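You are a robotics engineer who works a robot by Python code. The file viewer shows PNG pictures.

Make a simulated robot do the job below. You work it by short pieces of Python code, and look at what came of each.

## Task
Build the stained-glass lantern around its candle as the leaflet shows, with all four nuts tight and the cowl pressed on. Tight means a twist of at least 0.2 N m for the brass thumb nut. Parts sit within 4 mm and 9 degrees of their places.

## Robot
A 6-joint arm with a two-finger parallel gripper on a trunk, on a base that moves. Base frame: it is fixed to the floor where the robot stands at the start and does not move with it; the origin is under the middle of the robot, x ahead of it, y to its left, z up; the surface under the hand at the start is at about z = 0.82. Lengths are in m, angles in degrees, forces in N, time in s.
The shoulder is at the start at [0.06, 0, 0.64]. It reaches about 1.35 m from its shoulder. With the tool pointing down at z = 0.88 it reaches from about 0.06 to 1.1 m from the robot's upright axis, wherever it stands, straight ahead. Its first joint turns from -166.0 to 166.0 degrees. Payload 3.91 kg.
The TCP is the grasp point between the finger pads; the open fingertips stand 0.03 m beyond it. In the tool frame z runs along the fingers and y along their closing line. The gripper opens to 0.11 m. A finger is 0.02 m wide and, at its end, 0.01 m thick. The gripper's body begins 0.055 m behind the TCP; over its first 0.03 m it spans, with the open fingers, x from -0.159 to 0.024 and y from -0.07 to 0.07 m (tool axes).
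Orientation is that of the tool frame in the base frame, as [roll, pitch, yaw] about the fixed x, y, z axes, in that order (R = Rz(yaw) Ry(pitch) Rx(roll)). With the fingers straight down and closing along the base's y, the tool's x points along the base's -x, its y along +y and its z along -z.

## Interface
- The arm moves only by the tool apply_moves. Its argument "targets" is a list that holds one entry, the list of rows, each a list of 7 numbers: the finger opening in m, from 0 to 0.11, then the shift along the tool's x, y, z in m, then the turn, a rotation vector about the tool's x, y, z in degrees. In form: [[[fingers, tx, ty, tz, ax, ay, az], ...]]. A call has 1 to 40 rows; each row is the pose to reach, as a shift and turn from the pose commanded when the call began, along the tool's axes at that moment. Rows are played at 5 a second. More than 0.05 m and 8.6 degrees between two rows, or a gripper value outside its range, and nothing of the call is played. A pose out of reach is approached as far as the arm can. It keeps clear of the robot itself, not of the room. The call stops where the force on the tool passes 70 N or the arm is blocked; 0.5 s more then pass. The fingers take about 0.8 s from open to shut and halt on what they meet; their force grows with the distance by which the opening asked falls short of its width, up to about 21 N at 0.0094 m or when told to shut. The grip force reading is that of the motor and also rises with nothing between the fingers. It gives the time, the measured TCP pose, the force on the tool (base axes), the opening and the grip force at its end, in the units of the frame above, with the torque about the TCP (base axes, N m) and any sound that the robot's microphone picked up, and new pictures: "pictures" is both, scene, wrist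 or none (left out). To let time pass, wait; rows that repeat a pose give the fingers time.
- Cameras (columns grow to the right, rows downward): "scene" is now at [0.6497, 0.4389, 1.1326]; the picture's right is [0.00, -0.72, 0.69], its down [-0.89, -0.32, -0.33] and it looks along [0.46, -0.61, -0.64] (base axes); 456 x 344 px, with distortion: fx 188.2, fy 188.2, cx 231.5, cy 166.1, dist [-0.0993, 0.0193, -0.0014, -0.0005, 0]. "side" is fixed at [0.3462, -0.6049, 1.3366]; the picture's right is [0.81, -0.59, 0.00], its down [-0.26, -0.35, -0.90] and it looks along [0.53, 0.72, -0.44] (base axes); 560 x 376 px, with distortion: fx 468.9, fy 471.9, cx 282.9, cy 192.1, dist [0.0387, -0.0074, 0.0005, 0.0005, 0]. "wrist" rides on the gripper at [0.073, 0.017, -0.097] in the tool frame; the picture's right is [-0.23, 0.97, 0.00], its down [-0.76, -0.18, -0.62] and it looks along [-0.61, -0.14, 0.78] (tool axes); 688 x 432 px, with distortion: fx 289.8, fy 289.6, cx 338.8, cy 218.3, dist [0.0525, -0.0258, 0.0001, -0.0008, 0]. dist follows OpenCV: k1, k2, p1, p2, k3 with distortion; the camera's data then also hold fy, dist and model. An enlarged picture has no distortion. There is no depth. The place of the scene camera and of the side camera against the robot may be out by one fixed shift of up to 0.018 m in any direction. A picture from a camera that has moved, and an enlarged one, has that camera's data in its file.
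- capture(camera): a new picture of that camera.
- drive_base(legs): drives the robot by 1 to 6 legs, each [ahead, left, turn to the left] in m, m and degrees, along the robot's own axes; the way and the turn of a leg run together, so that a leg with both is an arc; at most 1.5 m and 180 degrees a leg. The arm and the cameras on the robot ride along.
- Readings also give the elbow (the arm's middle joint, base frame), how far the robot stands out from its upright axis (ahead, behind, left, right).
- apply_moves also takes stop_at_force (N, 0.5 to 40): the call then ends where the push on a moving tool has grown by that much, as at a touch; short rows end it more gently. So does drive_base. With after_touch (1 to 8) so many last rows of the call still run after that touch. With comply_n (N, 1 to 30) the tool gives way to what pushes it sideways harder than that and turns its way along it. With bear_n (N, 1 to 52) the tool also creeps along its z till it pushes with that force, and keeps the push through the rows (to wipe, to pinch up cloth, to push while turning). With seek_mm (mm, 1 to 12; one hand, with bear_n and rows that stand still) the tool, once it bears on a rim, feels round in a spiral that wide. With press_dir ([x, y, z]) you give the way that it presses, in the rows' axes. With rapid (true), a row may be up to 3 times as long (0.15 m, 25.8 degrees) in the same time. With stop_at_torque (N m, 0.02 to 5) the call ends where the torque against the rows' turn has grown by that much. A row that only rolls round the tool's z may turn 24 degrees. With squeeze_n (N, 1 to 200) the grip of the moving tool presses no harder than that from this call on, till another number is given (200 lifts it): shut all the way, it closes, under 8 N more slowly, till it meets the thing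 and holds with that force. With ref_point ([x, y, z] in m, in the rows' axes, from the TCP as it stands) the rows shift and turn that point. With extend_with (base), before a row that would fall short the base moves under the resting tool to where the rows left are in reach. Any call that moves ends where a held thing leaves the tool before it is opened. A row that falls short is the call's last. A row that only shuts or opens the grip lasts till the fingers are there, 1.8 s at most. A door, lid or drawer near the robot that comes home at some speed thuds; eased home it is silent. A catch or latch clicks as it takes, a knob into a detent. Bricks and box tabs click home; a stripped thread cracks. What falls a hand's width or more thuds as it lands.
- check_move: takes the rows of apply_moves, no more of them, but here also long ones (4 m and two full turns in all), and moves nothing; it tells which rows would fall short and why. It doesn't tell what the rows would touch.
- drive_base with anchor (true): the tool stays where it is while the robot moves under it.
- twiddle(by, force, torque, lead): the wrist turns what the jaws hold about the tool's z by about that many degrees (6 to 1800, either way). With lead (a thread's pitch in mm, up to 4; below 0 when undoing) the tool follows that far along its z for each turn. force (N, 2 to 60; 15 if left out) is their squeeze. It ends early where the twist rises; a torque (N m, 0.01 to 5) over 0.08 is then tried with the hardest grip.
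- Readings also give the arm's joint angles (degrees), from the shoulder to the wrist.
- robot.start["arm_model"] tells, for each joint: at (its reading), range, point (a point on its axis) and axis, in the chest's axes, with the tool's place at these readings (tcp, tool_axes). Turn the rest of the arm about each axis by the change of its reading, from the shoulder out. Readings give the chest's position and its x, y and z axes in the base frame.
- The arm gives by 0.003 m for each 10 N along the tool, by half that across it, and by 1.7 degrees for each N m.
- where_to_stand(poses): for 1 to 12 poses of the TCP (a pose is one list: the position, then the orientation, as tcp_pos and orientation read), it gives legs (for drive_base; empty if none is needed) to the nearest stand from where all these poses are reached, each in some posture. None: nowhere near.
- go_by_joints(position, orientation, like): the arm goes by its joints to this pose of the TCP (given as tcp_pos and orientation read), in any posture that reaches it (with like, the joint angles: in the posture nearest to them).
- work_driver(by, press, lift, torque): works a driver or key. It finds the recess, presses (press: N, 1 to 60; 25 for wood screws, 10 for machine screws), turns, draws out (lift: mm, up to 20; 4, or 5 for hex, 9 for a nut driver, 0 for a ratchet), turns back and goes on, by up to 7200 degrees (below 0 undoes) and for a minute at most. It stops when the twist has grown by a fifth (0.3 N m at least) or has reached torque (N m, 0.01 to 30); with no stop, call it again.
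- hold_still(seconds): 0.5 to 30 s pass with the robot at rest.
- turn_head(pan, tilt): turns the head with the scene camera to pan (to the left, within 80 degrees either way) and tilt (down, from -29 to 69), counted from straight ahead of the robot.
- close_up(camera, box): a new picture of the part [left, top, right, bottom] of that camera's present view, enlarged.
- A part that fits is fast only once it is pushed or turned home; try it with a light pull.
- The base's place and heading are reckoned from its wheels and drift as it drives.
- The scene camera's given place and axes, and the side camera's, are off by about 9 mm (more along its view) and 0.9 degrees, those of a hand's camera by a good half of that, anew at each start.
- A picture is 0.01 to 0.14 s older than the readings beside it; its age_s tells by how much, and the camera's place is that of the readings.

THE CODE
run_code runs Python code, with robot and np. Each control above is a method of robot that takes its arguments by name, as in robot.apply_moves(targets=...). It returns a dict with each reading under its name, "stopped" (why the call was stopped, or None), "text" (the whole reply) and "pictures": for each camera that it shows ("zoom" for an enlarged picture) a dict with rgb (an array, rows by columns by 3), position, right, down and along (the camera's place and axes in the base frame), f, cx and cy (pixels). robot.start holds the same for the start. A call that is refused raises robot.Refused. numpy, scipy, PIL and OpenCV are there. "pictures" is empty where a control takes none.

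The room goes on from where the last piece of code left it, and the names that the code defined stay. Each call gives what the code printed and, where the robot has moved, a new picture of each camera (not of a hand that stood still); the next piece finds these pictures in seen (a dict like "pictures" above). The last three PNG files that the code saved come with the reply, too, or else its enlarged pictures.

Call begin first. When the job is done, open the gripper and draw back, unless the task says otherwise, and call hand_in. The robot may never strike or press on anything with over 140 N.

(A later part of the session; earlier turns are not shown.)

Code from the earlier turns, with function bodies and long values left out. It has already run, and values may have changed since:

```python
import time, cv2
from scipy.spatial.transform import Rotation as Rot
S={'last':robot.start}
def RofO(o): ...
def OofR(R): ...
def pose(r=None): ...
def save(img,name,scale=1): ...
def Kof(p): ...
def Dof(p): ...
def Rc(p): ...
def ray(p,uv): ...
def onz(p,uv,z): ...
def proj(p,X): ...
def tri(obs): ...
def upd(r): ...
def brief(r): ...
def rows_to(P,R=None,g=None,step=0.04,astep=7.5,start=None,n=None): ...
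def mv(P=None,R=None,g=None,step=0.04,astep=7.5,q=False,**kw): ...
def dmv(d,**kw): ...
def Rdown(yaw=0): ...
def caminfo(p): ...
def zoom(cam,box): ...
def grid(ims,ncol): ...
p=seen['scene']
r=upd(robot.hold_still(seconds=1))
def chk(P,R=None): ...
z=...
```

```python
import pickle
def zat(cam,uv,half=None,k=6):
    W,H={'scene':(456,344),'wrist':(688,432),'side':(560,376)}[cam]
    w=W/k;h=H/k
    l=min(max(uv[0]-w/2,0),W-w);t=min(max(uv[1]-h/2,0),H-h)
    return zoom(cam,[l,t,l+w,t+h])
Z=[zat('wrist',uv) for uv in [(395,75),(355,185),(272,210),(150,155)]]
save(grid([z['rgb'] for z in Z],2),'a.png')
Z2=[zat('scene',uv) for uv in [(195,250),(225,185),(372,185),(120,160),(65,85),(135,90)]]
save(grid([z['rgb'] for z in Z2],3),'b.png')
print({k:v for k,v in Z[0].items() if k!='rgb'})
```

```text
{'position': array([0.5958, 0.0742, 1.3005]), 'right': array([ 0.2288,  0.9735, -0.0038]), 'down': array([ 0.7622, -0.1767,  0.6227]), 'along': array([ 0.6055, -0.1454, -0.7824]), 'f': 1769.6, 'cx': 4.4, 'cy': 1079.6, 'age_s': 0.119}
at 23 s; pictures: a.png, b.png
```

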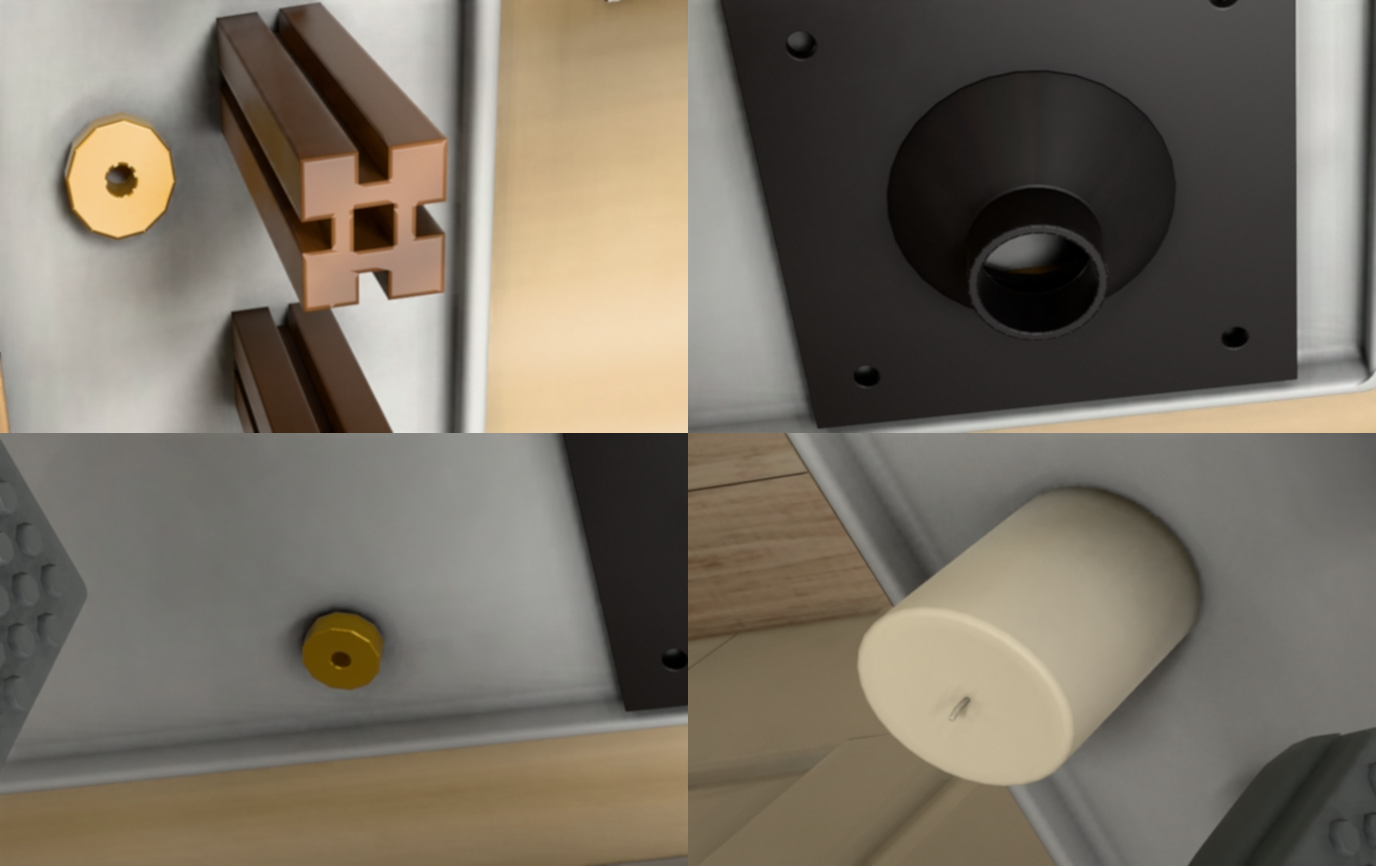

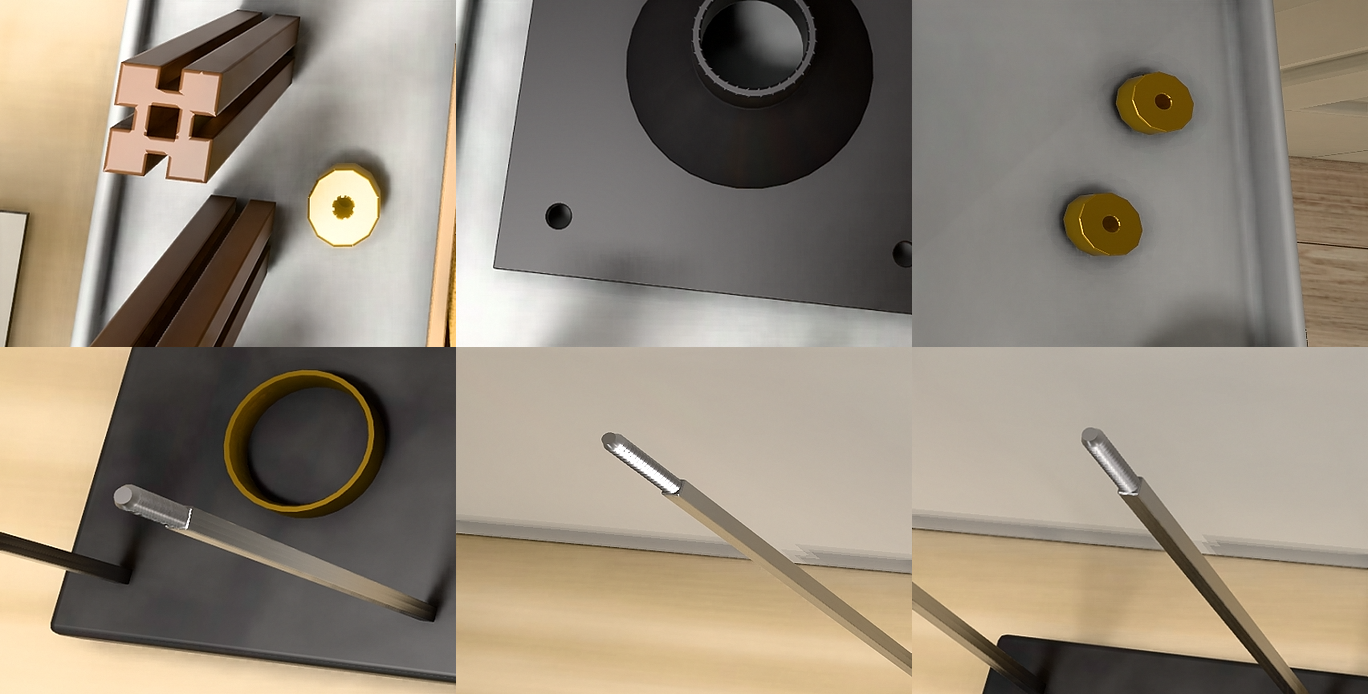

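```python
w=seen['wrist'];sc=seen['scene'];sd=seen['side']
print('post2',tri([(Z[0],(375,227)),(sc,(176,292))]))
print('nut4',tri([(Z[0],(121,179)),(Z2[0],(343,207))]))
print('roofhole',tri([(Z[1],(1222-688,-5)),(Z2[1],(559-456,215))]))
print('nut',tri([(Z[2],(341,659-433)),(sc,(314,154))]))
print('wick',tri([(Z[3],(967-688,700-433)),(sc,(404,239))]))
ZS=[zat('side',uv) for uv in [(245,135),(285,130),(145,190),(215,180)]]
save(grid([z['rgb'] for z in ZS],2),'a.png')
```

```text
post2 (array([0.6883, 0.125 , 0.9549]), [array([28.2,  0.4]), array([3.8, 0.6])])
nut4 (array([0.6988, 0.0842, 0.8186]), [array([25.4, -1.7]), array([17.1,  2.7])])
roofhole (array([0.8297, 0.1083, 0.8277]), [array([18.2,  0.6]), array([14.8,  3. ])])
nut (array([ 0.9165, -0.1379,  0.8201]), [array([20.1, -9.5]), array([ 3.5, -0.4])])
wick (array([ 0.736 , -0.2712,  0.8864]), [array([ 26.7, -17. ]), array([ 5. , -0.3])])
at 23 s; pictures: a.png
```

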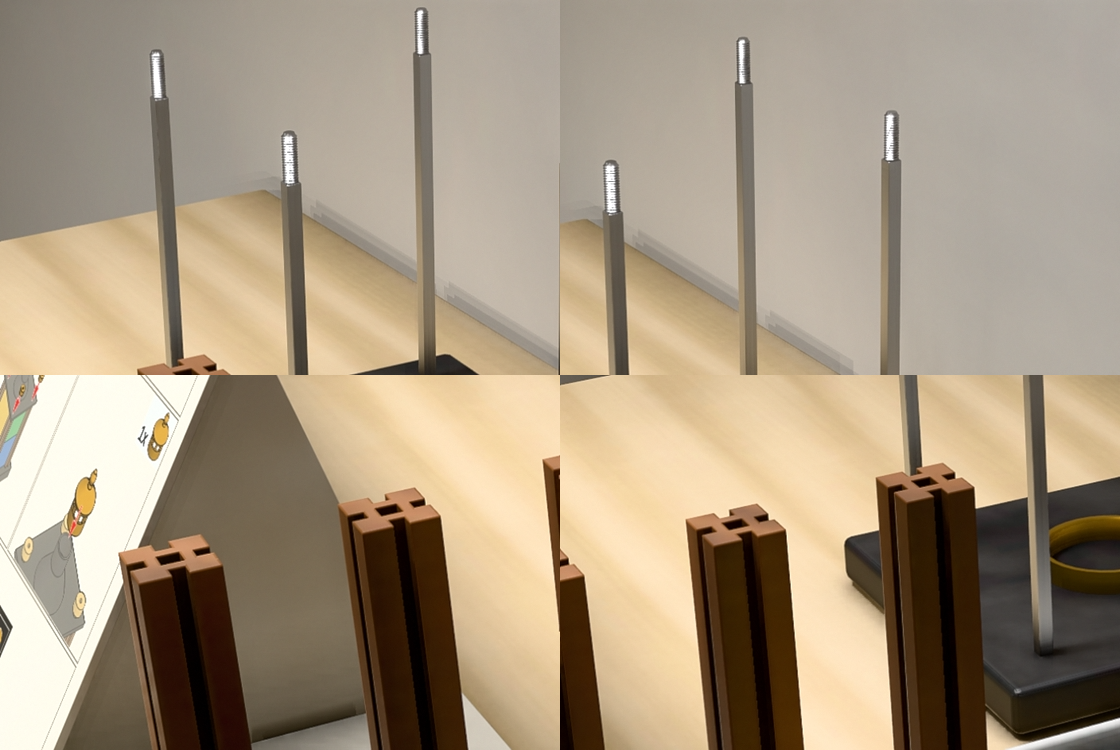

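```python
F={}
F['P1']=onz(sc,(182,242),0.955);F['P2']=onz(sc,(176,292),0.955)
d=F['P2']-F['P1'];F['P3']=F['P2']+d;F['P4']=F['P3']+d
F['N1']=onz(sc,(314,154),0.835);F['N2']=onz(sc,(377,172),0.835);F['N3']=onz(sc,(368,195),0.835);F['N4']=onz(sc,(214,257),0.835)
for k,uv in zip(['H1','H2','H3','H4'],[(204,192),(262,198),(267,142),(212,136)]): F[k]=onz(sc,uv,0.828)
for k,v in F.items(): print(k,v)
SZ={'scene':(456,344),'wrist':(688,432),'side':(560,376)}
def wrist_free(uv):
    u,v=uv
    if not(15<u<673 and 12<v): return False
    return v< 300-(u-60)*0.165-12
def settle(t=0.6):
    return upd(robot.hold_still(seconds=t))
def cap(cam):
    r=upd(robot.capture(camera=cam)); return r['pictures'][cam]
def tag(p,cam):
    p['cam']=cam; p['P'],p['R']=pose(); p['head']=tuple(S['last']['head pan, tilt']); p['j']=S['last']['joint angles']; return p
CAL=[]
def collect(feats,cams=('wrist','scene')):
    settle()
    rec={'r':{k:v for k,v in S['last'].items() if k not in('pictures','text')},'obs':[],'full':{}}
    for cam in cams:
        p=tag(cap(cam),cam); rec['full'][cam]=p
        for k in feats:
            X=F[k]
            dd=(X-p['position']);
            if dd@p['along']/np.linalg.norm(dd)<0.55: continue
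            uv=proj(p,X); W,H=SZ[cam]
            if not(12<uv[0]<W-12 and 12<uv[1]<H-12): continue
            if cam=='wrist' and not wrist_free(uv): continue
            z=tag(zat(cam,uv),cam); rec['obs'].append((k,z))
    CAL.append(rec); return rec
t0=time.time()
rec=collect(list(F)); print(time.time()-t0,[(k,z['cam']) for k,z in rec['obs']]); print(S['last']['clock'])
```

```text
P1 [0.7542 0.1236 0.955 ]
P2 [0.689 0.13  0.955]
P3 [0.6238 0.1364 0.955 ]
P4 [0.5586 0.1428 0.955 ]
N1 [ 0.9113 -0.1227  0.835 ]
N2 [ 0.8707 -0.2657  0.835 ]
N3 [ 0.8208 -0.2364  0.835 ]
N4 [0.7043 0.0903 0.835 ]
H1 [0.8313 0.1133 0.828 ]
H2 [ 0.8187 -0.0069  0.828 ]
H3 [ 0.9404 -0.0222  0.828 ]
H4 [0.9543 0.0991 0.828 ]
20.54719090461731 [('P1', 'wrist'), ('P2', 'wrist'), ('N1', 'wrist'), ('N2', 'wrist'), ('N3', 'wrist'), ('N4', 'wrist'), ('H1', 'wrist'), ('H2', 'wrist'), ('H3', 'wrist'), ('H4', 'wrist'), ('P1', 'scene'), ('P2', 'scene'), ('N1', 'scene'), ('N2', 'scene'), ('N3', 'scene'), ('N4', 'scene'), ('H1', 'scene'), ('H2', 'scene'), ('H3', 'scene'), ('H4', 'scene')]
23.6
at 24 s; pictures: scene, wrist, side, 091_zoom.png, 092_zoom.png, 093_zoom.png
```

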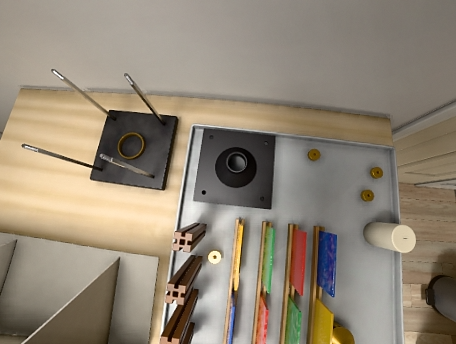

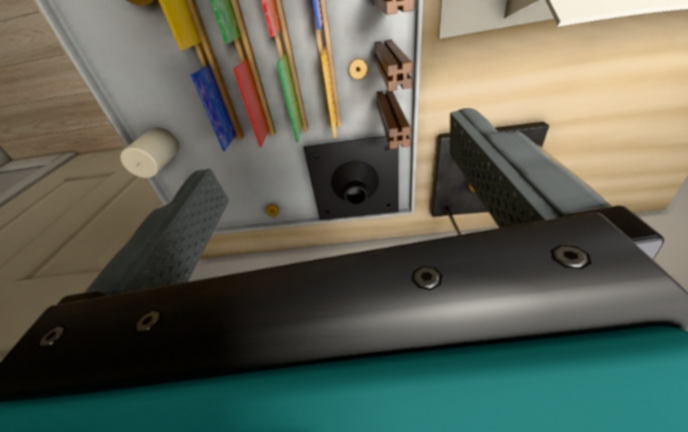

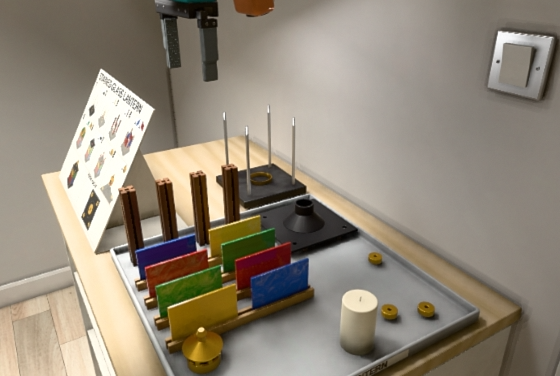

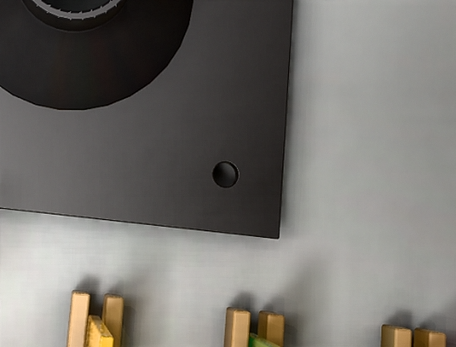

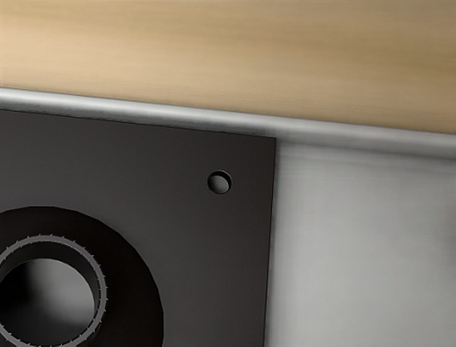

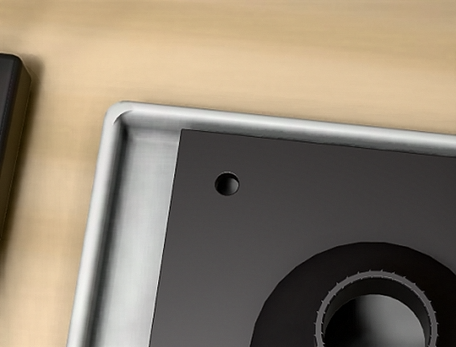

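```python
def Rt(yaw,rx=0,ry=0): return Rot.from_euler('xy',[rx,ry],degrees=True).as_matrix()@Rdown(yaw)
def yawof(R): return np.degrees(np.arctan2(-R[1,0],-R[0,0]))
def go(P,yaw,rx=0,ry=0,**kw):
    # turn the way that does not pass through joint 6's end
    y0=yawof(pose()[1]); 
    if abs(yaw-y0)>150:
        mv((pose()[0]+np.array(P))/2,Rdown((yaw+y0)/2),q=True)
    return mv(P,Rt(yaw,rx,ry),**kw)
fe=['P1','P2','P3','P4','N1','N2','N3','N4','H1','H2','H3','H4']
t0=time.time()
for P,yaw,rx,ry in [([0.70,0.04,1.08],0,0,0),([0.76,0.0,1.08],-60,0,0),([0.78,0.07,1.08],-120,0,0),([0.82,0.0,1.10],-150,0,0),([0.63,0.07,1.07],-90,0,0)]:
    r=go(P,yaw,rx,ry,q=True)
    if r['stopped']: break
    rec=collect(fe); print(S['last']['tcp_pos'],S['last']['orientation'],len(rec['obs']),time.time()-t0)
save(grid([c['full']['scene']['rgb'] for c in CAL],3),'a.png')
```

```text
[0.6999, 0.0417, 1.0779] [-179.9, 0.0, -180.0] 18 22.47334361076355
[0.7602, -0.0028, 1.0815] [180.0, -0.2, 120.0] 11 37.80491757392883
[0.7805, 0.0718, 1.0801] [-179.9, 0.2, 60.0] 14 57.86640453338623
[0.8199, -0.0007, 1.1001] [179.9, -0.1, 30.0] 13 78.85313415527344
[0.6289, 0.07, 1.0693] [179.9, 0.1, 89.8] 11 94.39535880088806
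at 37 s; pictures: scene, wrist, side, a.png
```

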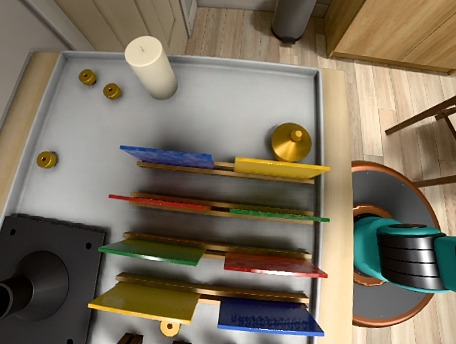

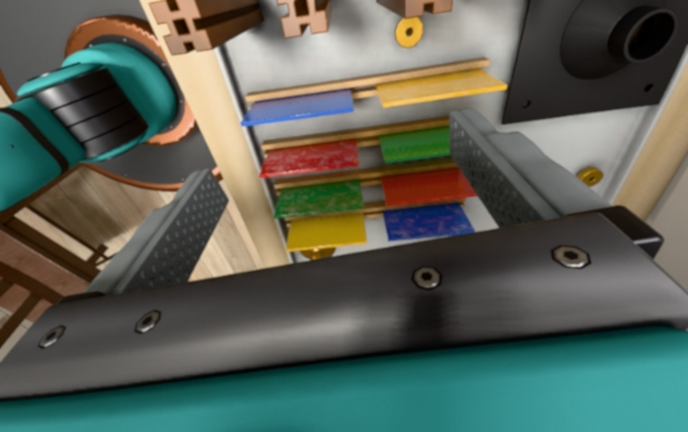

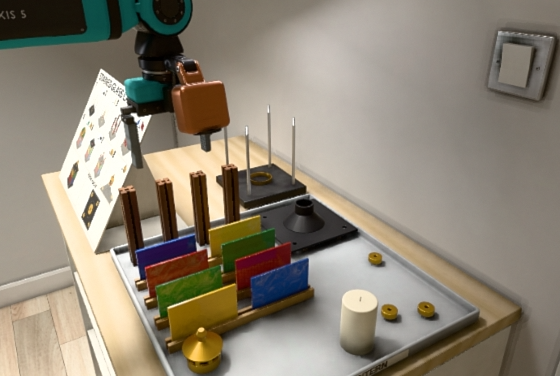

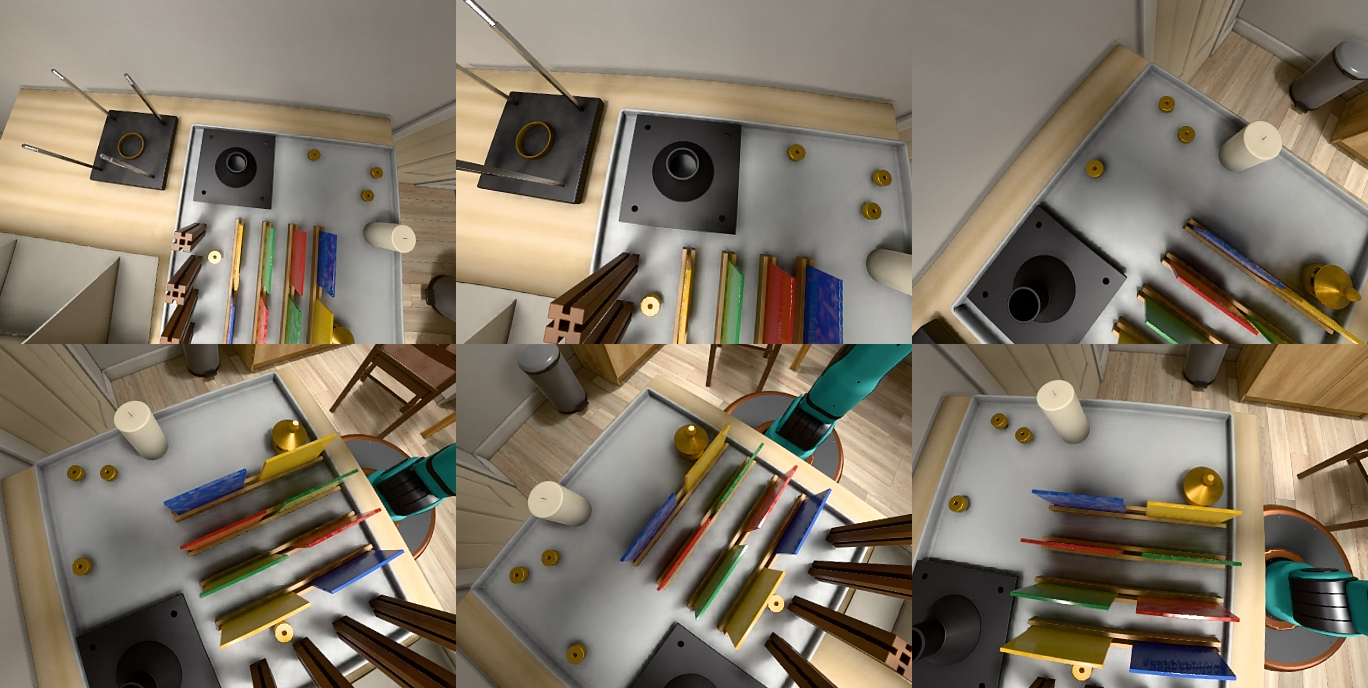

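```python
t0=time.time()
for P,yaw,rx,ry in [([0.72,0.0,1.13],0,0,18),([0.70,0.02,1.10],0,0,-18),([0.74,-0.04,1.10],0,22,0),([0.74,0.06,1.12],-10,-22,0),([0.76,-0.04,1.10],60,0,0),([0.80,-0.03,1.10],120,0,0),([0.82,-0.05,1.10],150,0,0),([0.84,-0.16,1.05],90,0,0)]:
    r=go(P,yaw,rx,ry,q=True)
    if r['stopped']: break
    rec=collect(fe); print(S['last']['tcp_pos'],S['last']['orientation'],len(rec['obs']),time.time()-t0)
save(grid([c['full']['scene']['rgb'] for c in CAL[6:]],3),'a.png')
pickle.dump(CAL,open('cal.pkl','wb'))
for c in CAL:
    P,R=pose(c['r'])
    for cam in ['wrist','scene']:
        p=c['full'][cam]; print(cam,R.T@(p['position']-P),R.T@p['along'],end=' ')
    print()
```

```text
[0.7212, -0.0017, 1.1303] [180.0, -18.0, 180.0] 16 20.853477001190186
[0.6993, 0.0219, 1.0988] [180.0, 17.9, -180.0] 15 41.29393720626831
[0.7414, -0.0391, 1.1007] [158.0, 0.2, -179.9] 16 61.69750928878784
[0.7375, 0.0613, 1.1197] [-158.5, 3.9, 170.8] 15 81.74904870986938
[0.7619, -0.0408, 1.1004] [179.9, 0.0, -120.0] 17 103.54058313369751
[0.7987, -0.0306, 1.0998] [179.7, 0.1, -59.9] 13 120.95635175704956
[0.8206, -0.0514, 1.1] [179.8, 0.0, -30.5] 13 136.9932291507721
[0.8412, -0.1569, 1.0508] [179.9, 0.3, -89.5] 11 151.3367247581482
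wrist [ 0.073   0.018  -0.0961] [-0.6056 -0.144   0.7827] scene [-0.1345  0.001  -0.0157] [-0.2073 -0.0006  0.9783] 
wrist [ 0.0726  0.014  -0.0964] [-0.6062 -0.1423  0.7824] scene [-0.1353 -0.0014 -0.0172] [-0.2072 -0.0006  0.9783] 
wrist [ 0.0745  0.0157 -0.0959] [-0.6066 -0.1406  0.7824] scene [-0.1336 -0.0003 -0.0168] [-0.2089  0.0013  0.978 ] 
wrist [ 0.0717  0.017  -0.0967] [-0.6076 -0.1427  0.7813] scene [-0.1344 -0.0005 -0.0167] [-0.2086  0.001   0.978 ] 
wrist [ 0.0722  0.0181 -0.0968] [-0.607  -0.1442  0.7815] scene [-0.1359 -0.0005 -0.0164] [-0.2085 -0.0011  0.978 ] 
wrist [ 0.0734  0.0174 -0.0967] [-0.607  -0.1424  0.7817] scene [-0.1338  0.0002 -0.0159] [-0.2082 -0.0003  0.9781] 
wrist [ 0.0735  0.0174 -0.0958] [-0.6061 -0.1415  0.7826] scene [-0.1349  0.0015 -0.0161] [-0.2078  0.0013  0.9781] 
wrist [ 0.0736  0.0173 -0.0965] [-0.6076 -0.143   0.7813] scene [-0.1351  0.0001 -0.0173] [-0.2096  0.0012  0.9778] 
wrist [ 0.0752  0.0162 -0.0969] [-0.6062 -0.1408  0.7828] scene [-0.1339  0.0002 -0.017 ] [-0.2085  0.0006  0.978 ] 
wrist [ 0.0736  0.0164 -0.0986] [-0.6058 -0.1425  0.7826] scene [-0.1353  0.0002 -0.017 ] [-0.2074 -0.001   0.9782] 
wrist [ 0.075   0.0192 -0.0967] [-0.6077 -0.1414  0.7816] scene [-0.1335  0.0009 -0.0167] [-0.2087  0.0006  0.978 ] 
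wrist [ 0.0745  0.0189 -0.0977] [-0.6062 -0.1446  0.782 ] scene [-0.134  -0.0003 -0.0175] [-0.2086 -0.0015  0.978 ] 
wrist [ 0.074   0.0169 -0.0962] [-0.6083 -0.1389  0.7814] scene [-0.1341 -0.0002 -0.0166] [-0.2096  0.      0.9778] 
wrist [ 0.0727  0.0176 -0.0961] [-0.6077 -0.1411  0.7814] scene [-0.1347  0.0012 -0.0159] [-0.2085  0.0005  0.978 ]
at 59 s; pictures: scene, wrist, side, a.png
```

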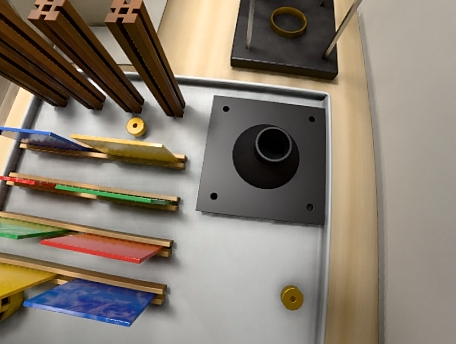

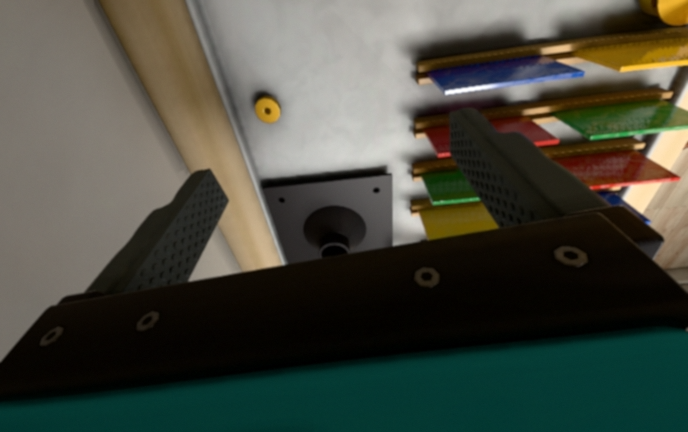

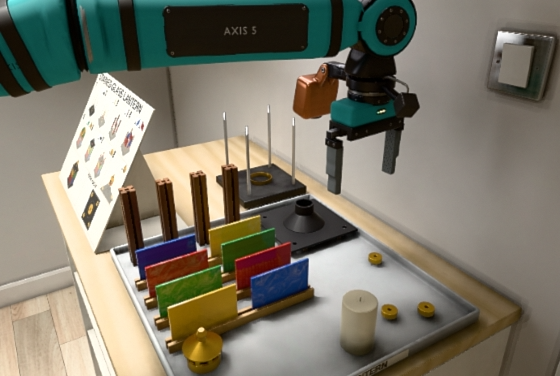

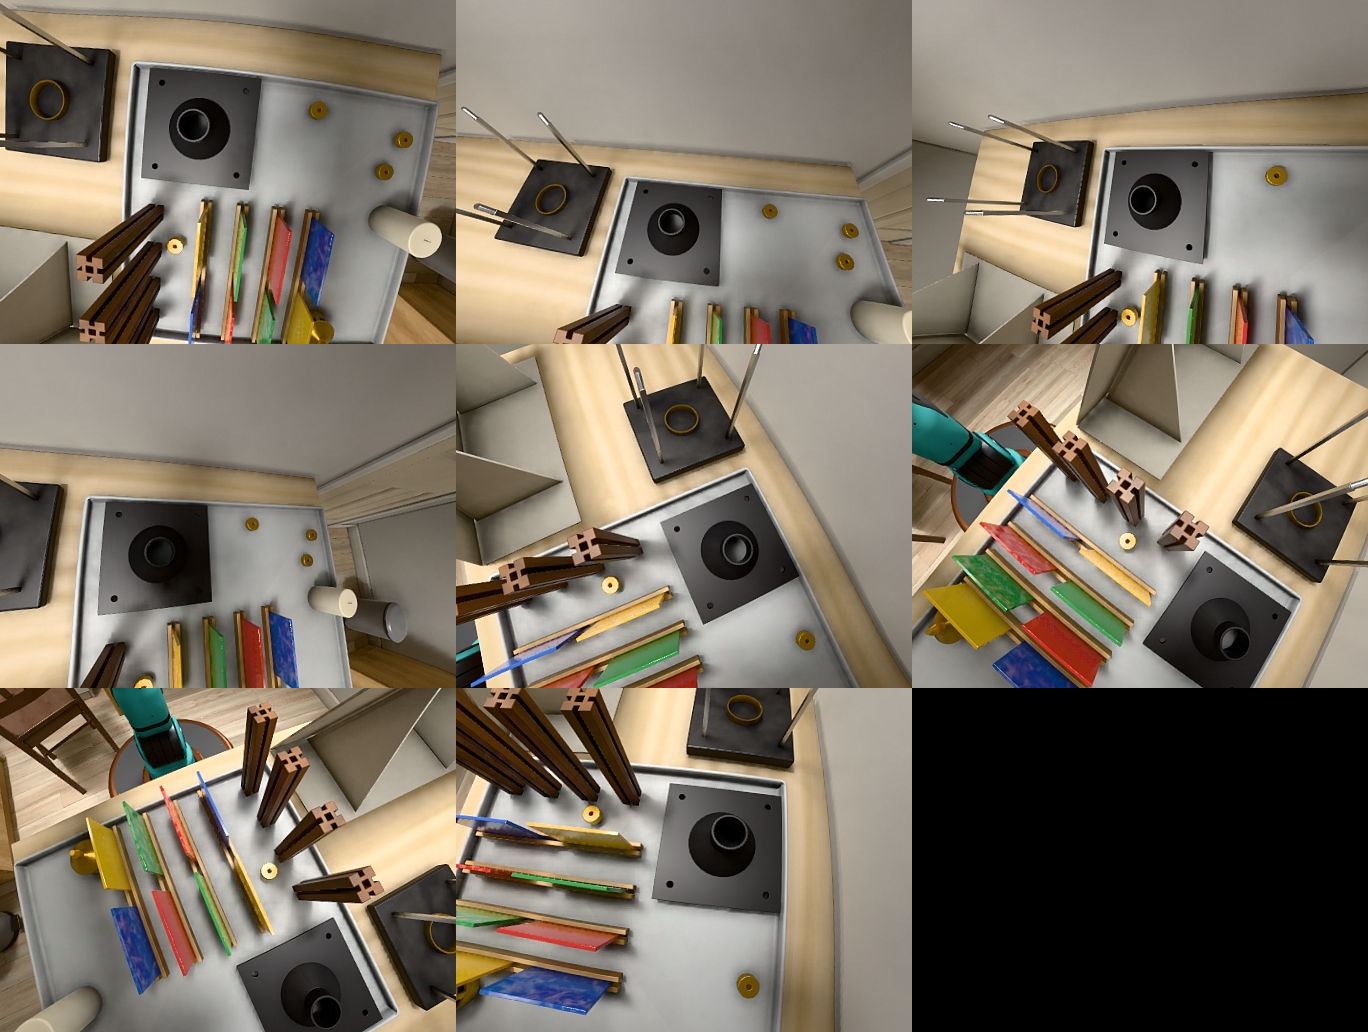

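```python
def ortho(p,C,half=0.025,res=0.0002,ax=None):
    n=int(round(2*half/res))+1 if np.isscalar(half) else None
    hs=(half,half) if np.isscalar(half) else half
    a=np.arange(-hs[0],hs[0]+res/2,res);b=np.arange(-hs[1],hs[1]+res/2,res)
    U,V=np.meshgrid(a,b)
    e1,e2=ax if ax is not None else (np.array([0,-1.,0]),np.array([-1.,0,0]))   # picture right=-y, down=-x
    X=np.array(C)+U[...,None]*e1+V[...,None]*e2
    uv=projf(p,X.reshape(-1,3)).reshape(U.shape+(2,)).astype(np.float32)
    return cv2.remap(p['rgb'],uv[...,0],uv[...,1],cv2.INTER_CUBIC,borderValue=(0,0,255))
def projf(p,X):
    Xc=(np.array(X,float)-p['position'])@Rc(p)
    x=Xc[...,0]/Xc[...,2];y=Xc[...,1]/Xc[...,2]
    k1,k2,p1,p2,k3=Dof(p); r2=x*x+y*y; f=1+k1*r2+k2*r2*r2+k3*r2**3
    xd=x*f+2*p1*x*y+p2*(r2+2*x*x); yd=y*f+p1*(r2+2*y*y)+2*p2*x*y
    return np.stack([p['f']*xd+p['cx'],p.get('fy',p['f'])*yd+p['cy']],-1)
def lab(im,t,c=(255,255,0)):
    im=np.ascontiguousarray(im).copy(); cv2.putText(im,t,(2,11),cv2.FONT_HERSHEY_SIMPLEX,0.4,c,1); return im
OB=[(i,k,z) for i,c in enumerate(CAL) for k,z in c['obs']]
print(len(OB))
for nm,ks in [('a.png','P'),('b.png','N'),('c.png','H')]:
    ims=[lab(ortho(z,F[k],0.03,0.0005),f"{i}{k}{z['cam'][0]}") for i,k,z in sorted(OB,key=lambda o:(o[1],o[2]['cam'])) if k[0]==ks]
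    save(grid(ims,12),nm)
```

```text
203
at 59 s; pictures: a.png, b.png, c.png
```

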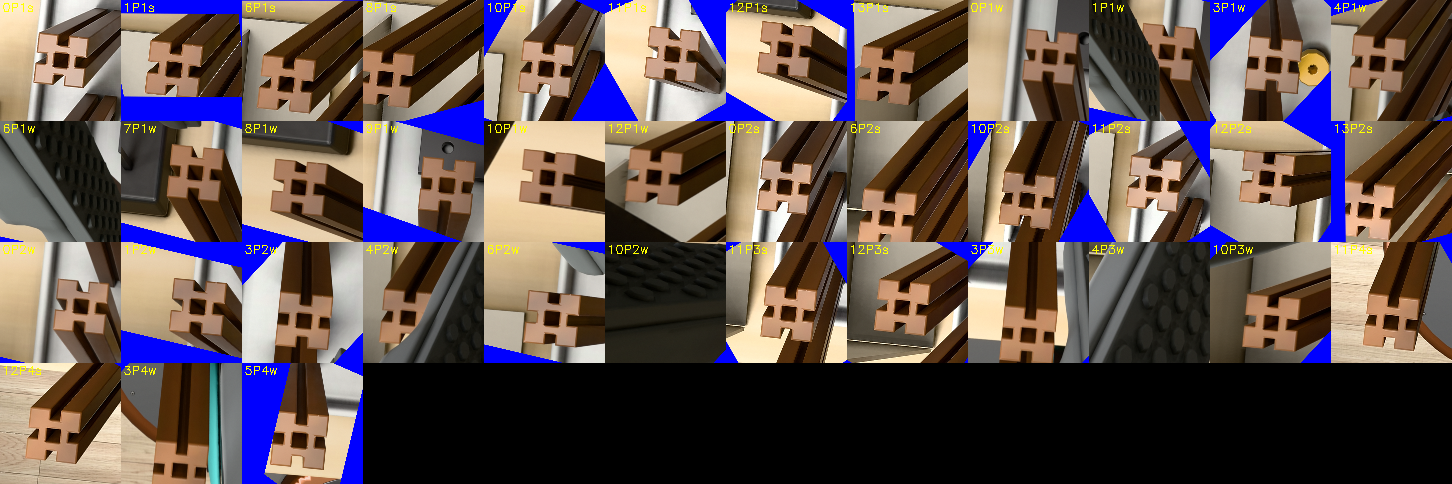

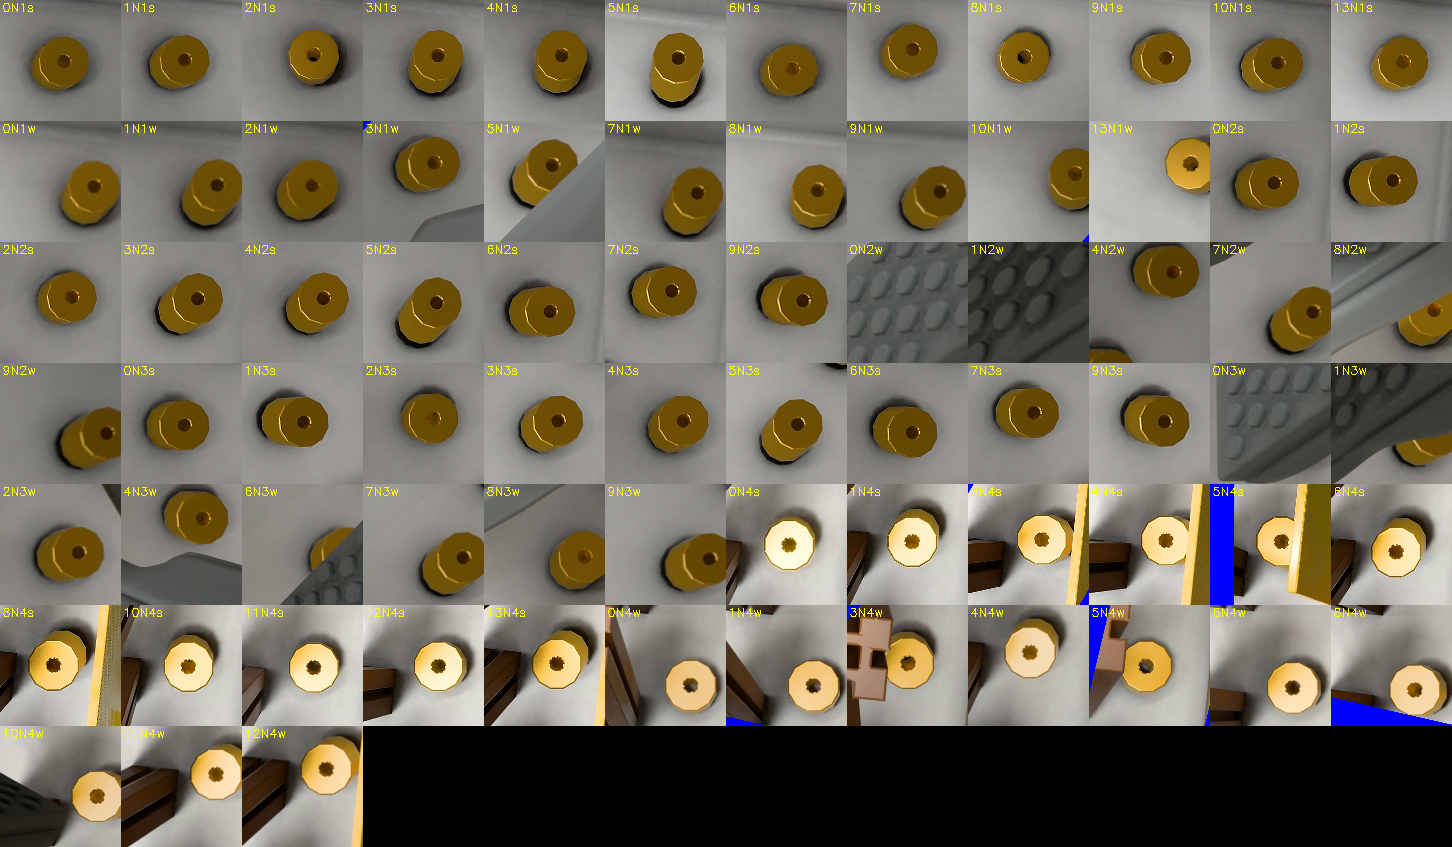

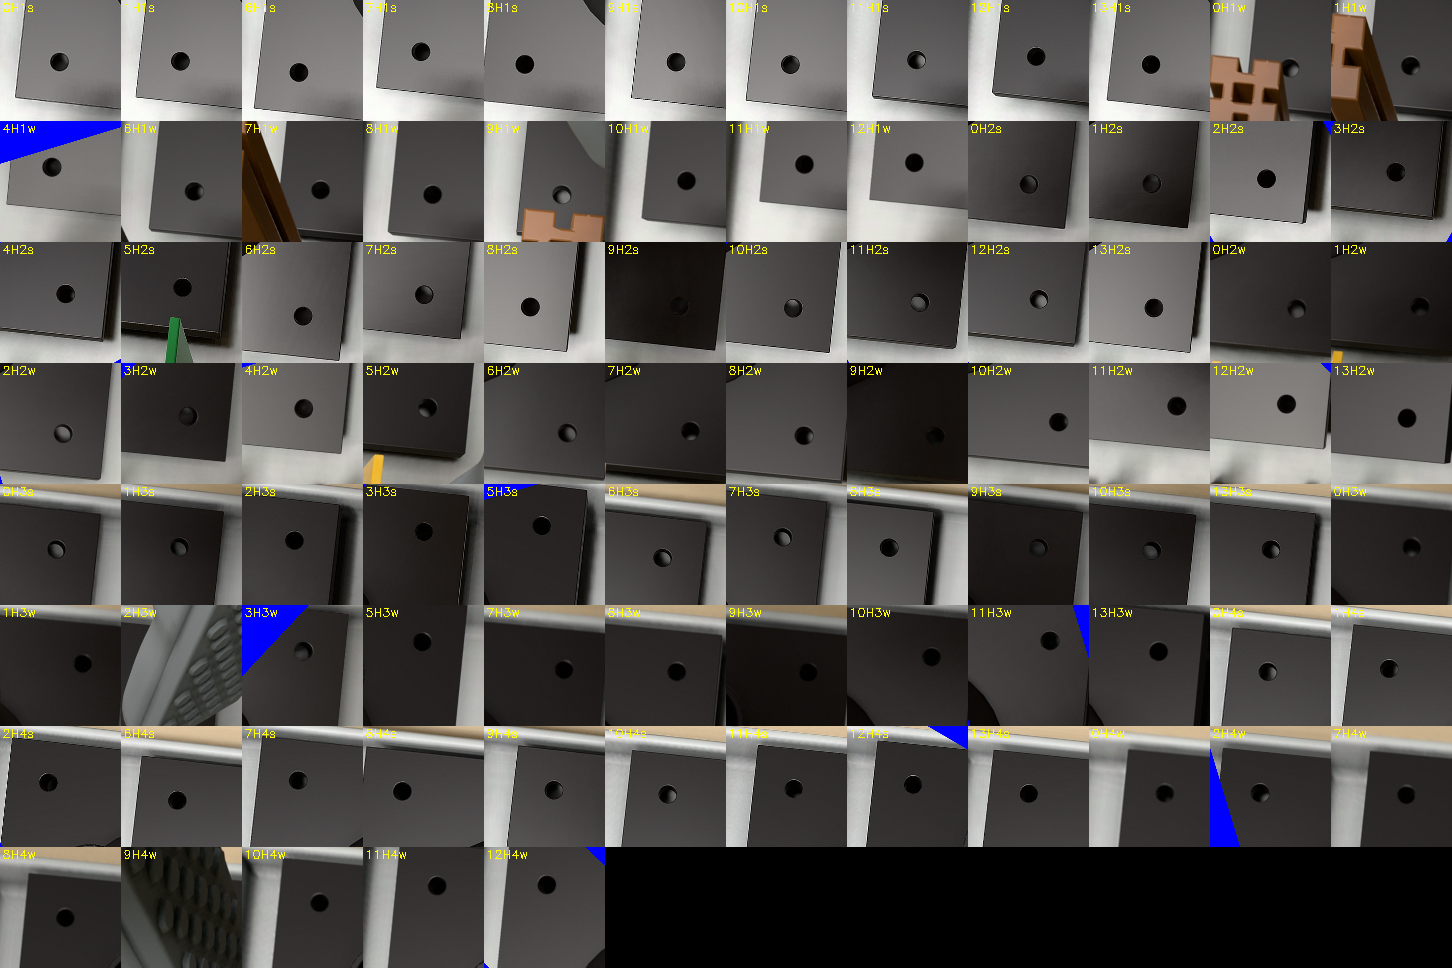

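```python
from scipy import ndimage as ndi, optimize as opt
def circ(r,n=40,c=(0,0)):
    a=np.arange(n)*2*np.pi/n; N=np.c_[np.cos(a),np.sin(a)]; return np.array(c)+r*N,N
def polyT(V,sp=0.0008,closed=True,marg=0.0007):
    P=[];N=[]
    V=np.array(V,float)
    for a,b in zip(V,np.roll(V,-1,0)) if closed else zip(V[:-1],V[1:]):
        L=np.linalg.norm(b-a);t=(b-a)/L
        for s in np.linspace(marg,L-marg,max(2,int(L/sp))): P.append(a+t*s);N.append([t[1],-t[0]])
    return np.array(P),np.array(N)
def cat(*T): return np.vstack([t[0] for t in T]),np.vstack([t[1] for t in T])
def rot2(a): a=np.radians(a); return np.array([[np.cos(a),-np.sin(a)],[np.sin(a),np.cos(a)]])
def postT(W=0.025,g=0.006,d=0.0055,b=0.0075):
    h=W/2; side=[(h,-h),(h,-g/2),(h-d,-g/2),(h-d,g/2),(h,g/2)]
    V=np.vstack([np.array(side)@rot2(90*i).T for i in range(4)])
    return cat(polyT(V),polyT([(b/2,-b/2),(b/2,b/2),(-b/2,b/2),(-b/2,-b/2)]))
def grads(im,sig=1.2):
    L=np.log(im.astype(np.float32)+12)
    gx=np.stack([ndi.gaussian_filter(L[...,c],sig,order=(0,1)) for c in range(3)],-1)
    gy=np.stack([ndi.gaussian_filter(L[...,c],sig,order=(1,0)) for c in range(3)],-1)
    return gx,gy
def samp(G,x,y): return np.stack([ndi.map_coordinates(G[...,c],[y,x],order=1,mode='nearest') for c in range(3)],-1)
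EX,EY=np.array([1.,0,0]),np.array([0,1.,0])
def detect(p,C,T,half=0.035,res=0.0002,search=0.022,yaws=(0,),scales=(1,),sat=0.04,ax=(EX,EY),freeyaw=False,freescale=True):
    im=ortho(p,C,half,res,ax); n=im.shape[0]; c0=(n-1)/2
    gx,gy=grads(im,1.5)
    bad=ndi.binary_dilation((im[...,2]>250)&(im[...,0]<5),iterations=6); gx[bad]=0;gy[bad]=0
    A=np.arange(8)*np.pi/8
    E=[np.tanh(np.linalg.norm(gx*np.cos(a)+gy*np.sin(a),axis=-1)/sat/1.7)-np.tanh(np.linalg.norm(-gx*np.sin(a)+gy*np.cos(a),axis=-1)/sat/1.7) for a in A]
    s=int(search/res); pad=s+n//2
    E=[np.pad(e,pad) for e in E]
    best=(-9,)
    for yw in yaws:
      for scl in scales:
        P=T[0]@rot2(yw).T*scl/res;N=T[1]@rot2(yw).T
        acc=np.zeros((2*s+1,2*s+1),np.float32)
        for (x,y),nn in zip(P,N):
            k=int(round(np.arctan2(nn[1],nn[0])/(np.pi/8)))%8
            X=int(round(c0+x))+pad;Y=int(round(c0+y))+pad
            acc+=E[k][Y-s:Y+s+1,X-s:X+s+1]
        acc/=len(P); j,i=np.unravel_index(acc.argmax(),acc.shape)
        if acc[j,i]>best[0]: best=(acc[j,i],i-s,j-s,yw,scl)
    def sc_(v):
        yw=v[2] if freeyaw else best[3]; scl=v[3]/50+best[4] if freescale else best[4]
        P=T[0]@rot2(yw).T*scl/res+c0+v[:2];N=T[1]@rot2(yw).T
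        g=samp(gx,P[:,0],P[:,1])*N[:,:1]+samp(gy,P[:,0],P[:,1])*N[:,1:]
        return -np.mean(np.log1p(np.linalg.norm(g,axis=-1)/sat))
    v0=np.array([best[1],best[2],best[3],0.],float)
    o=opt.minimize(sc_,v0,method='Nelder-Mead',options={'initial_simplex':np.vstack([v0,v0+np.eye(4)*0.7]),'xatol':0.02,'fatol':1e-5})
    v=o.x; yw=v[2] if freeyaw else best[3]; scl=v[3]/50+best[4] if freescale else best[4]
    X=np.array(C)+ax[0]*v[0]*res+ax[1]*v[1]*res
    vis=im.copy()
    for x,y in T[0]@rot2(yw).T*scl/res+c0+v[:2]: cv2.circle(vis,(int(round(x)),int(round(y))),1,(0,255,0),-1)
    return {'X':X,'uv':projf(p,X),'score':float(best[0]),'yaw':yw,'scale':scl,'vis':vis}
TP=postT(); TN=cat(circ(0.0032,30),circ(0.012,40)); TH=circ(0.0045,40)
DET=[]
for i,k,z in OB:
    if k[0]=='P': d=detect(z,F[k],TP,yaws=(-8,-5.5,-3),scales=(0.96,1,1.04),freeyaw=True)
    elif k[0]=='N': d=detect(z,F[k],TN,scales=(0.97,1,1.03),search=0.026,half=0.04)
    else: d=detect(z,F[k],TH,scales=(0.94,1,1.06),search=0.018)
    DET.append(d)
for ks in 'PNH':
    print(ks,[(round(d['score'],2),round(d['scale'],2)) for d,o in zip(DET,OB) if o[1][0]==ks][:25])
ims=[lab(cv2.resize(d['vis'],(175,175),interpolation=cv2.INTER_AREA),f"{i}{k}{z['cam'][0]} {d['score']:.2f}") for d,(i,k,z) in zip(DET,OB) if i in(0,10)]
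save(grid(ims,8),'a.png')
```

```text
P [(0.57, np.float64(1.01)), (0.55, np.float64(1.01)), (0.47, np.float64(0.99)), (0.49, np.float64(0.98)), (0.42, np.float64(1.02)), (0.55, np.float64(1.05)), (0.47, np.float64(1.05)), (0.58, np.float64(1.06)), (0.55, np.float64(1.07)), (0.59, np.float64(1.07)), (0.29, np.float64(1.07)), (0.54, np.float64(1.05)), (0.37, np.float64(1.06)), (0.15, np.float64(1.03)), (0.49, np.float64(1.05)), (0.16, np.float64(0.96)), (0.51, np.float64(1.03)), (0.49, np.float64(1.06)), (0.5, np.float64(1.07)), (0.56, np.float64(1.04)), (0.56, np.float64(1.04)), (0.52, np.float64(1.06)), (0.58, np.float64(1.06)), (0.56, np.float64(1.05)), (0.14, np.float64(0.95))]
N [(0.58, np.float64(1.01)), (0.13, np.float64(1.05)), (0.15, np.float64(1.01)), (0.49, np.float64(1.03)), (0.59, np.float64(1.0)), (0.54, np.float64(1.03)), (0.57, np.float64(1.04)), (0.43, np.float64(1.0)), (0.57, np.float64(1.02)), (0.18, np.float64(0.99)), (0.2, np.float64(1.02)), (0.46, np.float64(1.03)), (0.58, np.float64(1.0)), (0.51, np.float64(1.03)), (0.53, np.float64(1.03)), (0.41, np.float64(1.04)), (0.56, np.float64(1.06)), (0.56, np.float64(1.06)), (0.56, np.float64(1.04)), (0.55, np.float64(1.03)), (0.49, np.float64(1.03)), (0.54, np.float64(1.03)), (0.41, np.float64(1.03)), (0.56, np.float64(1.05)), (0.54, np.float64(1.05))]
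H [(0.47, np.float64(0.96)), (0.58, np.float64(0.99)), (0.52, np.float64(0.94)), (0.65, np.float64(0.92)), (0.53, np.float64(1.02)), (0.56, np.float64(1.01)), (0.63, np.float64(0.97)), (0.58, np.float64(1.02)), (0.54, np.float64(0.98)), (0.57, np.float64(1.0)), (0.59, np.float64(0.94)), (0.5, np.float64(1.03)), (0.6, np.float64(1.04)), (0.61, np.float64(1.02)), (0.56, np.float64(0.98)), (0.6, np.float64(1.04)), (0.31, np.float64(1.01)), (0.54, np.float64(1.0)), (0.48, np.float64(1.02)), (0.51, np.float64(0.99)), (0.53, np.float64(0.99)), (0.61, np.float64(1.05)), (0.51, np.float64(1.05)), (0.51, np.float64(1.03)), (0.64, np.float64(0.98))]
at 59 s; pictures: a.png
```

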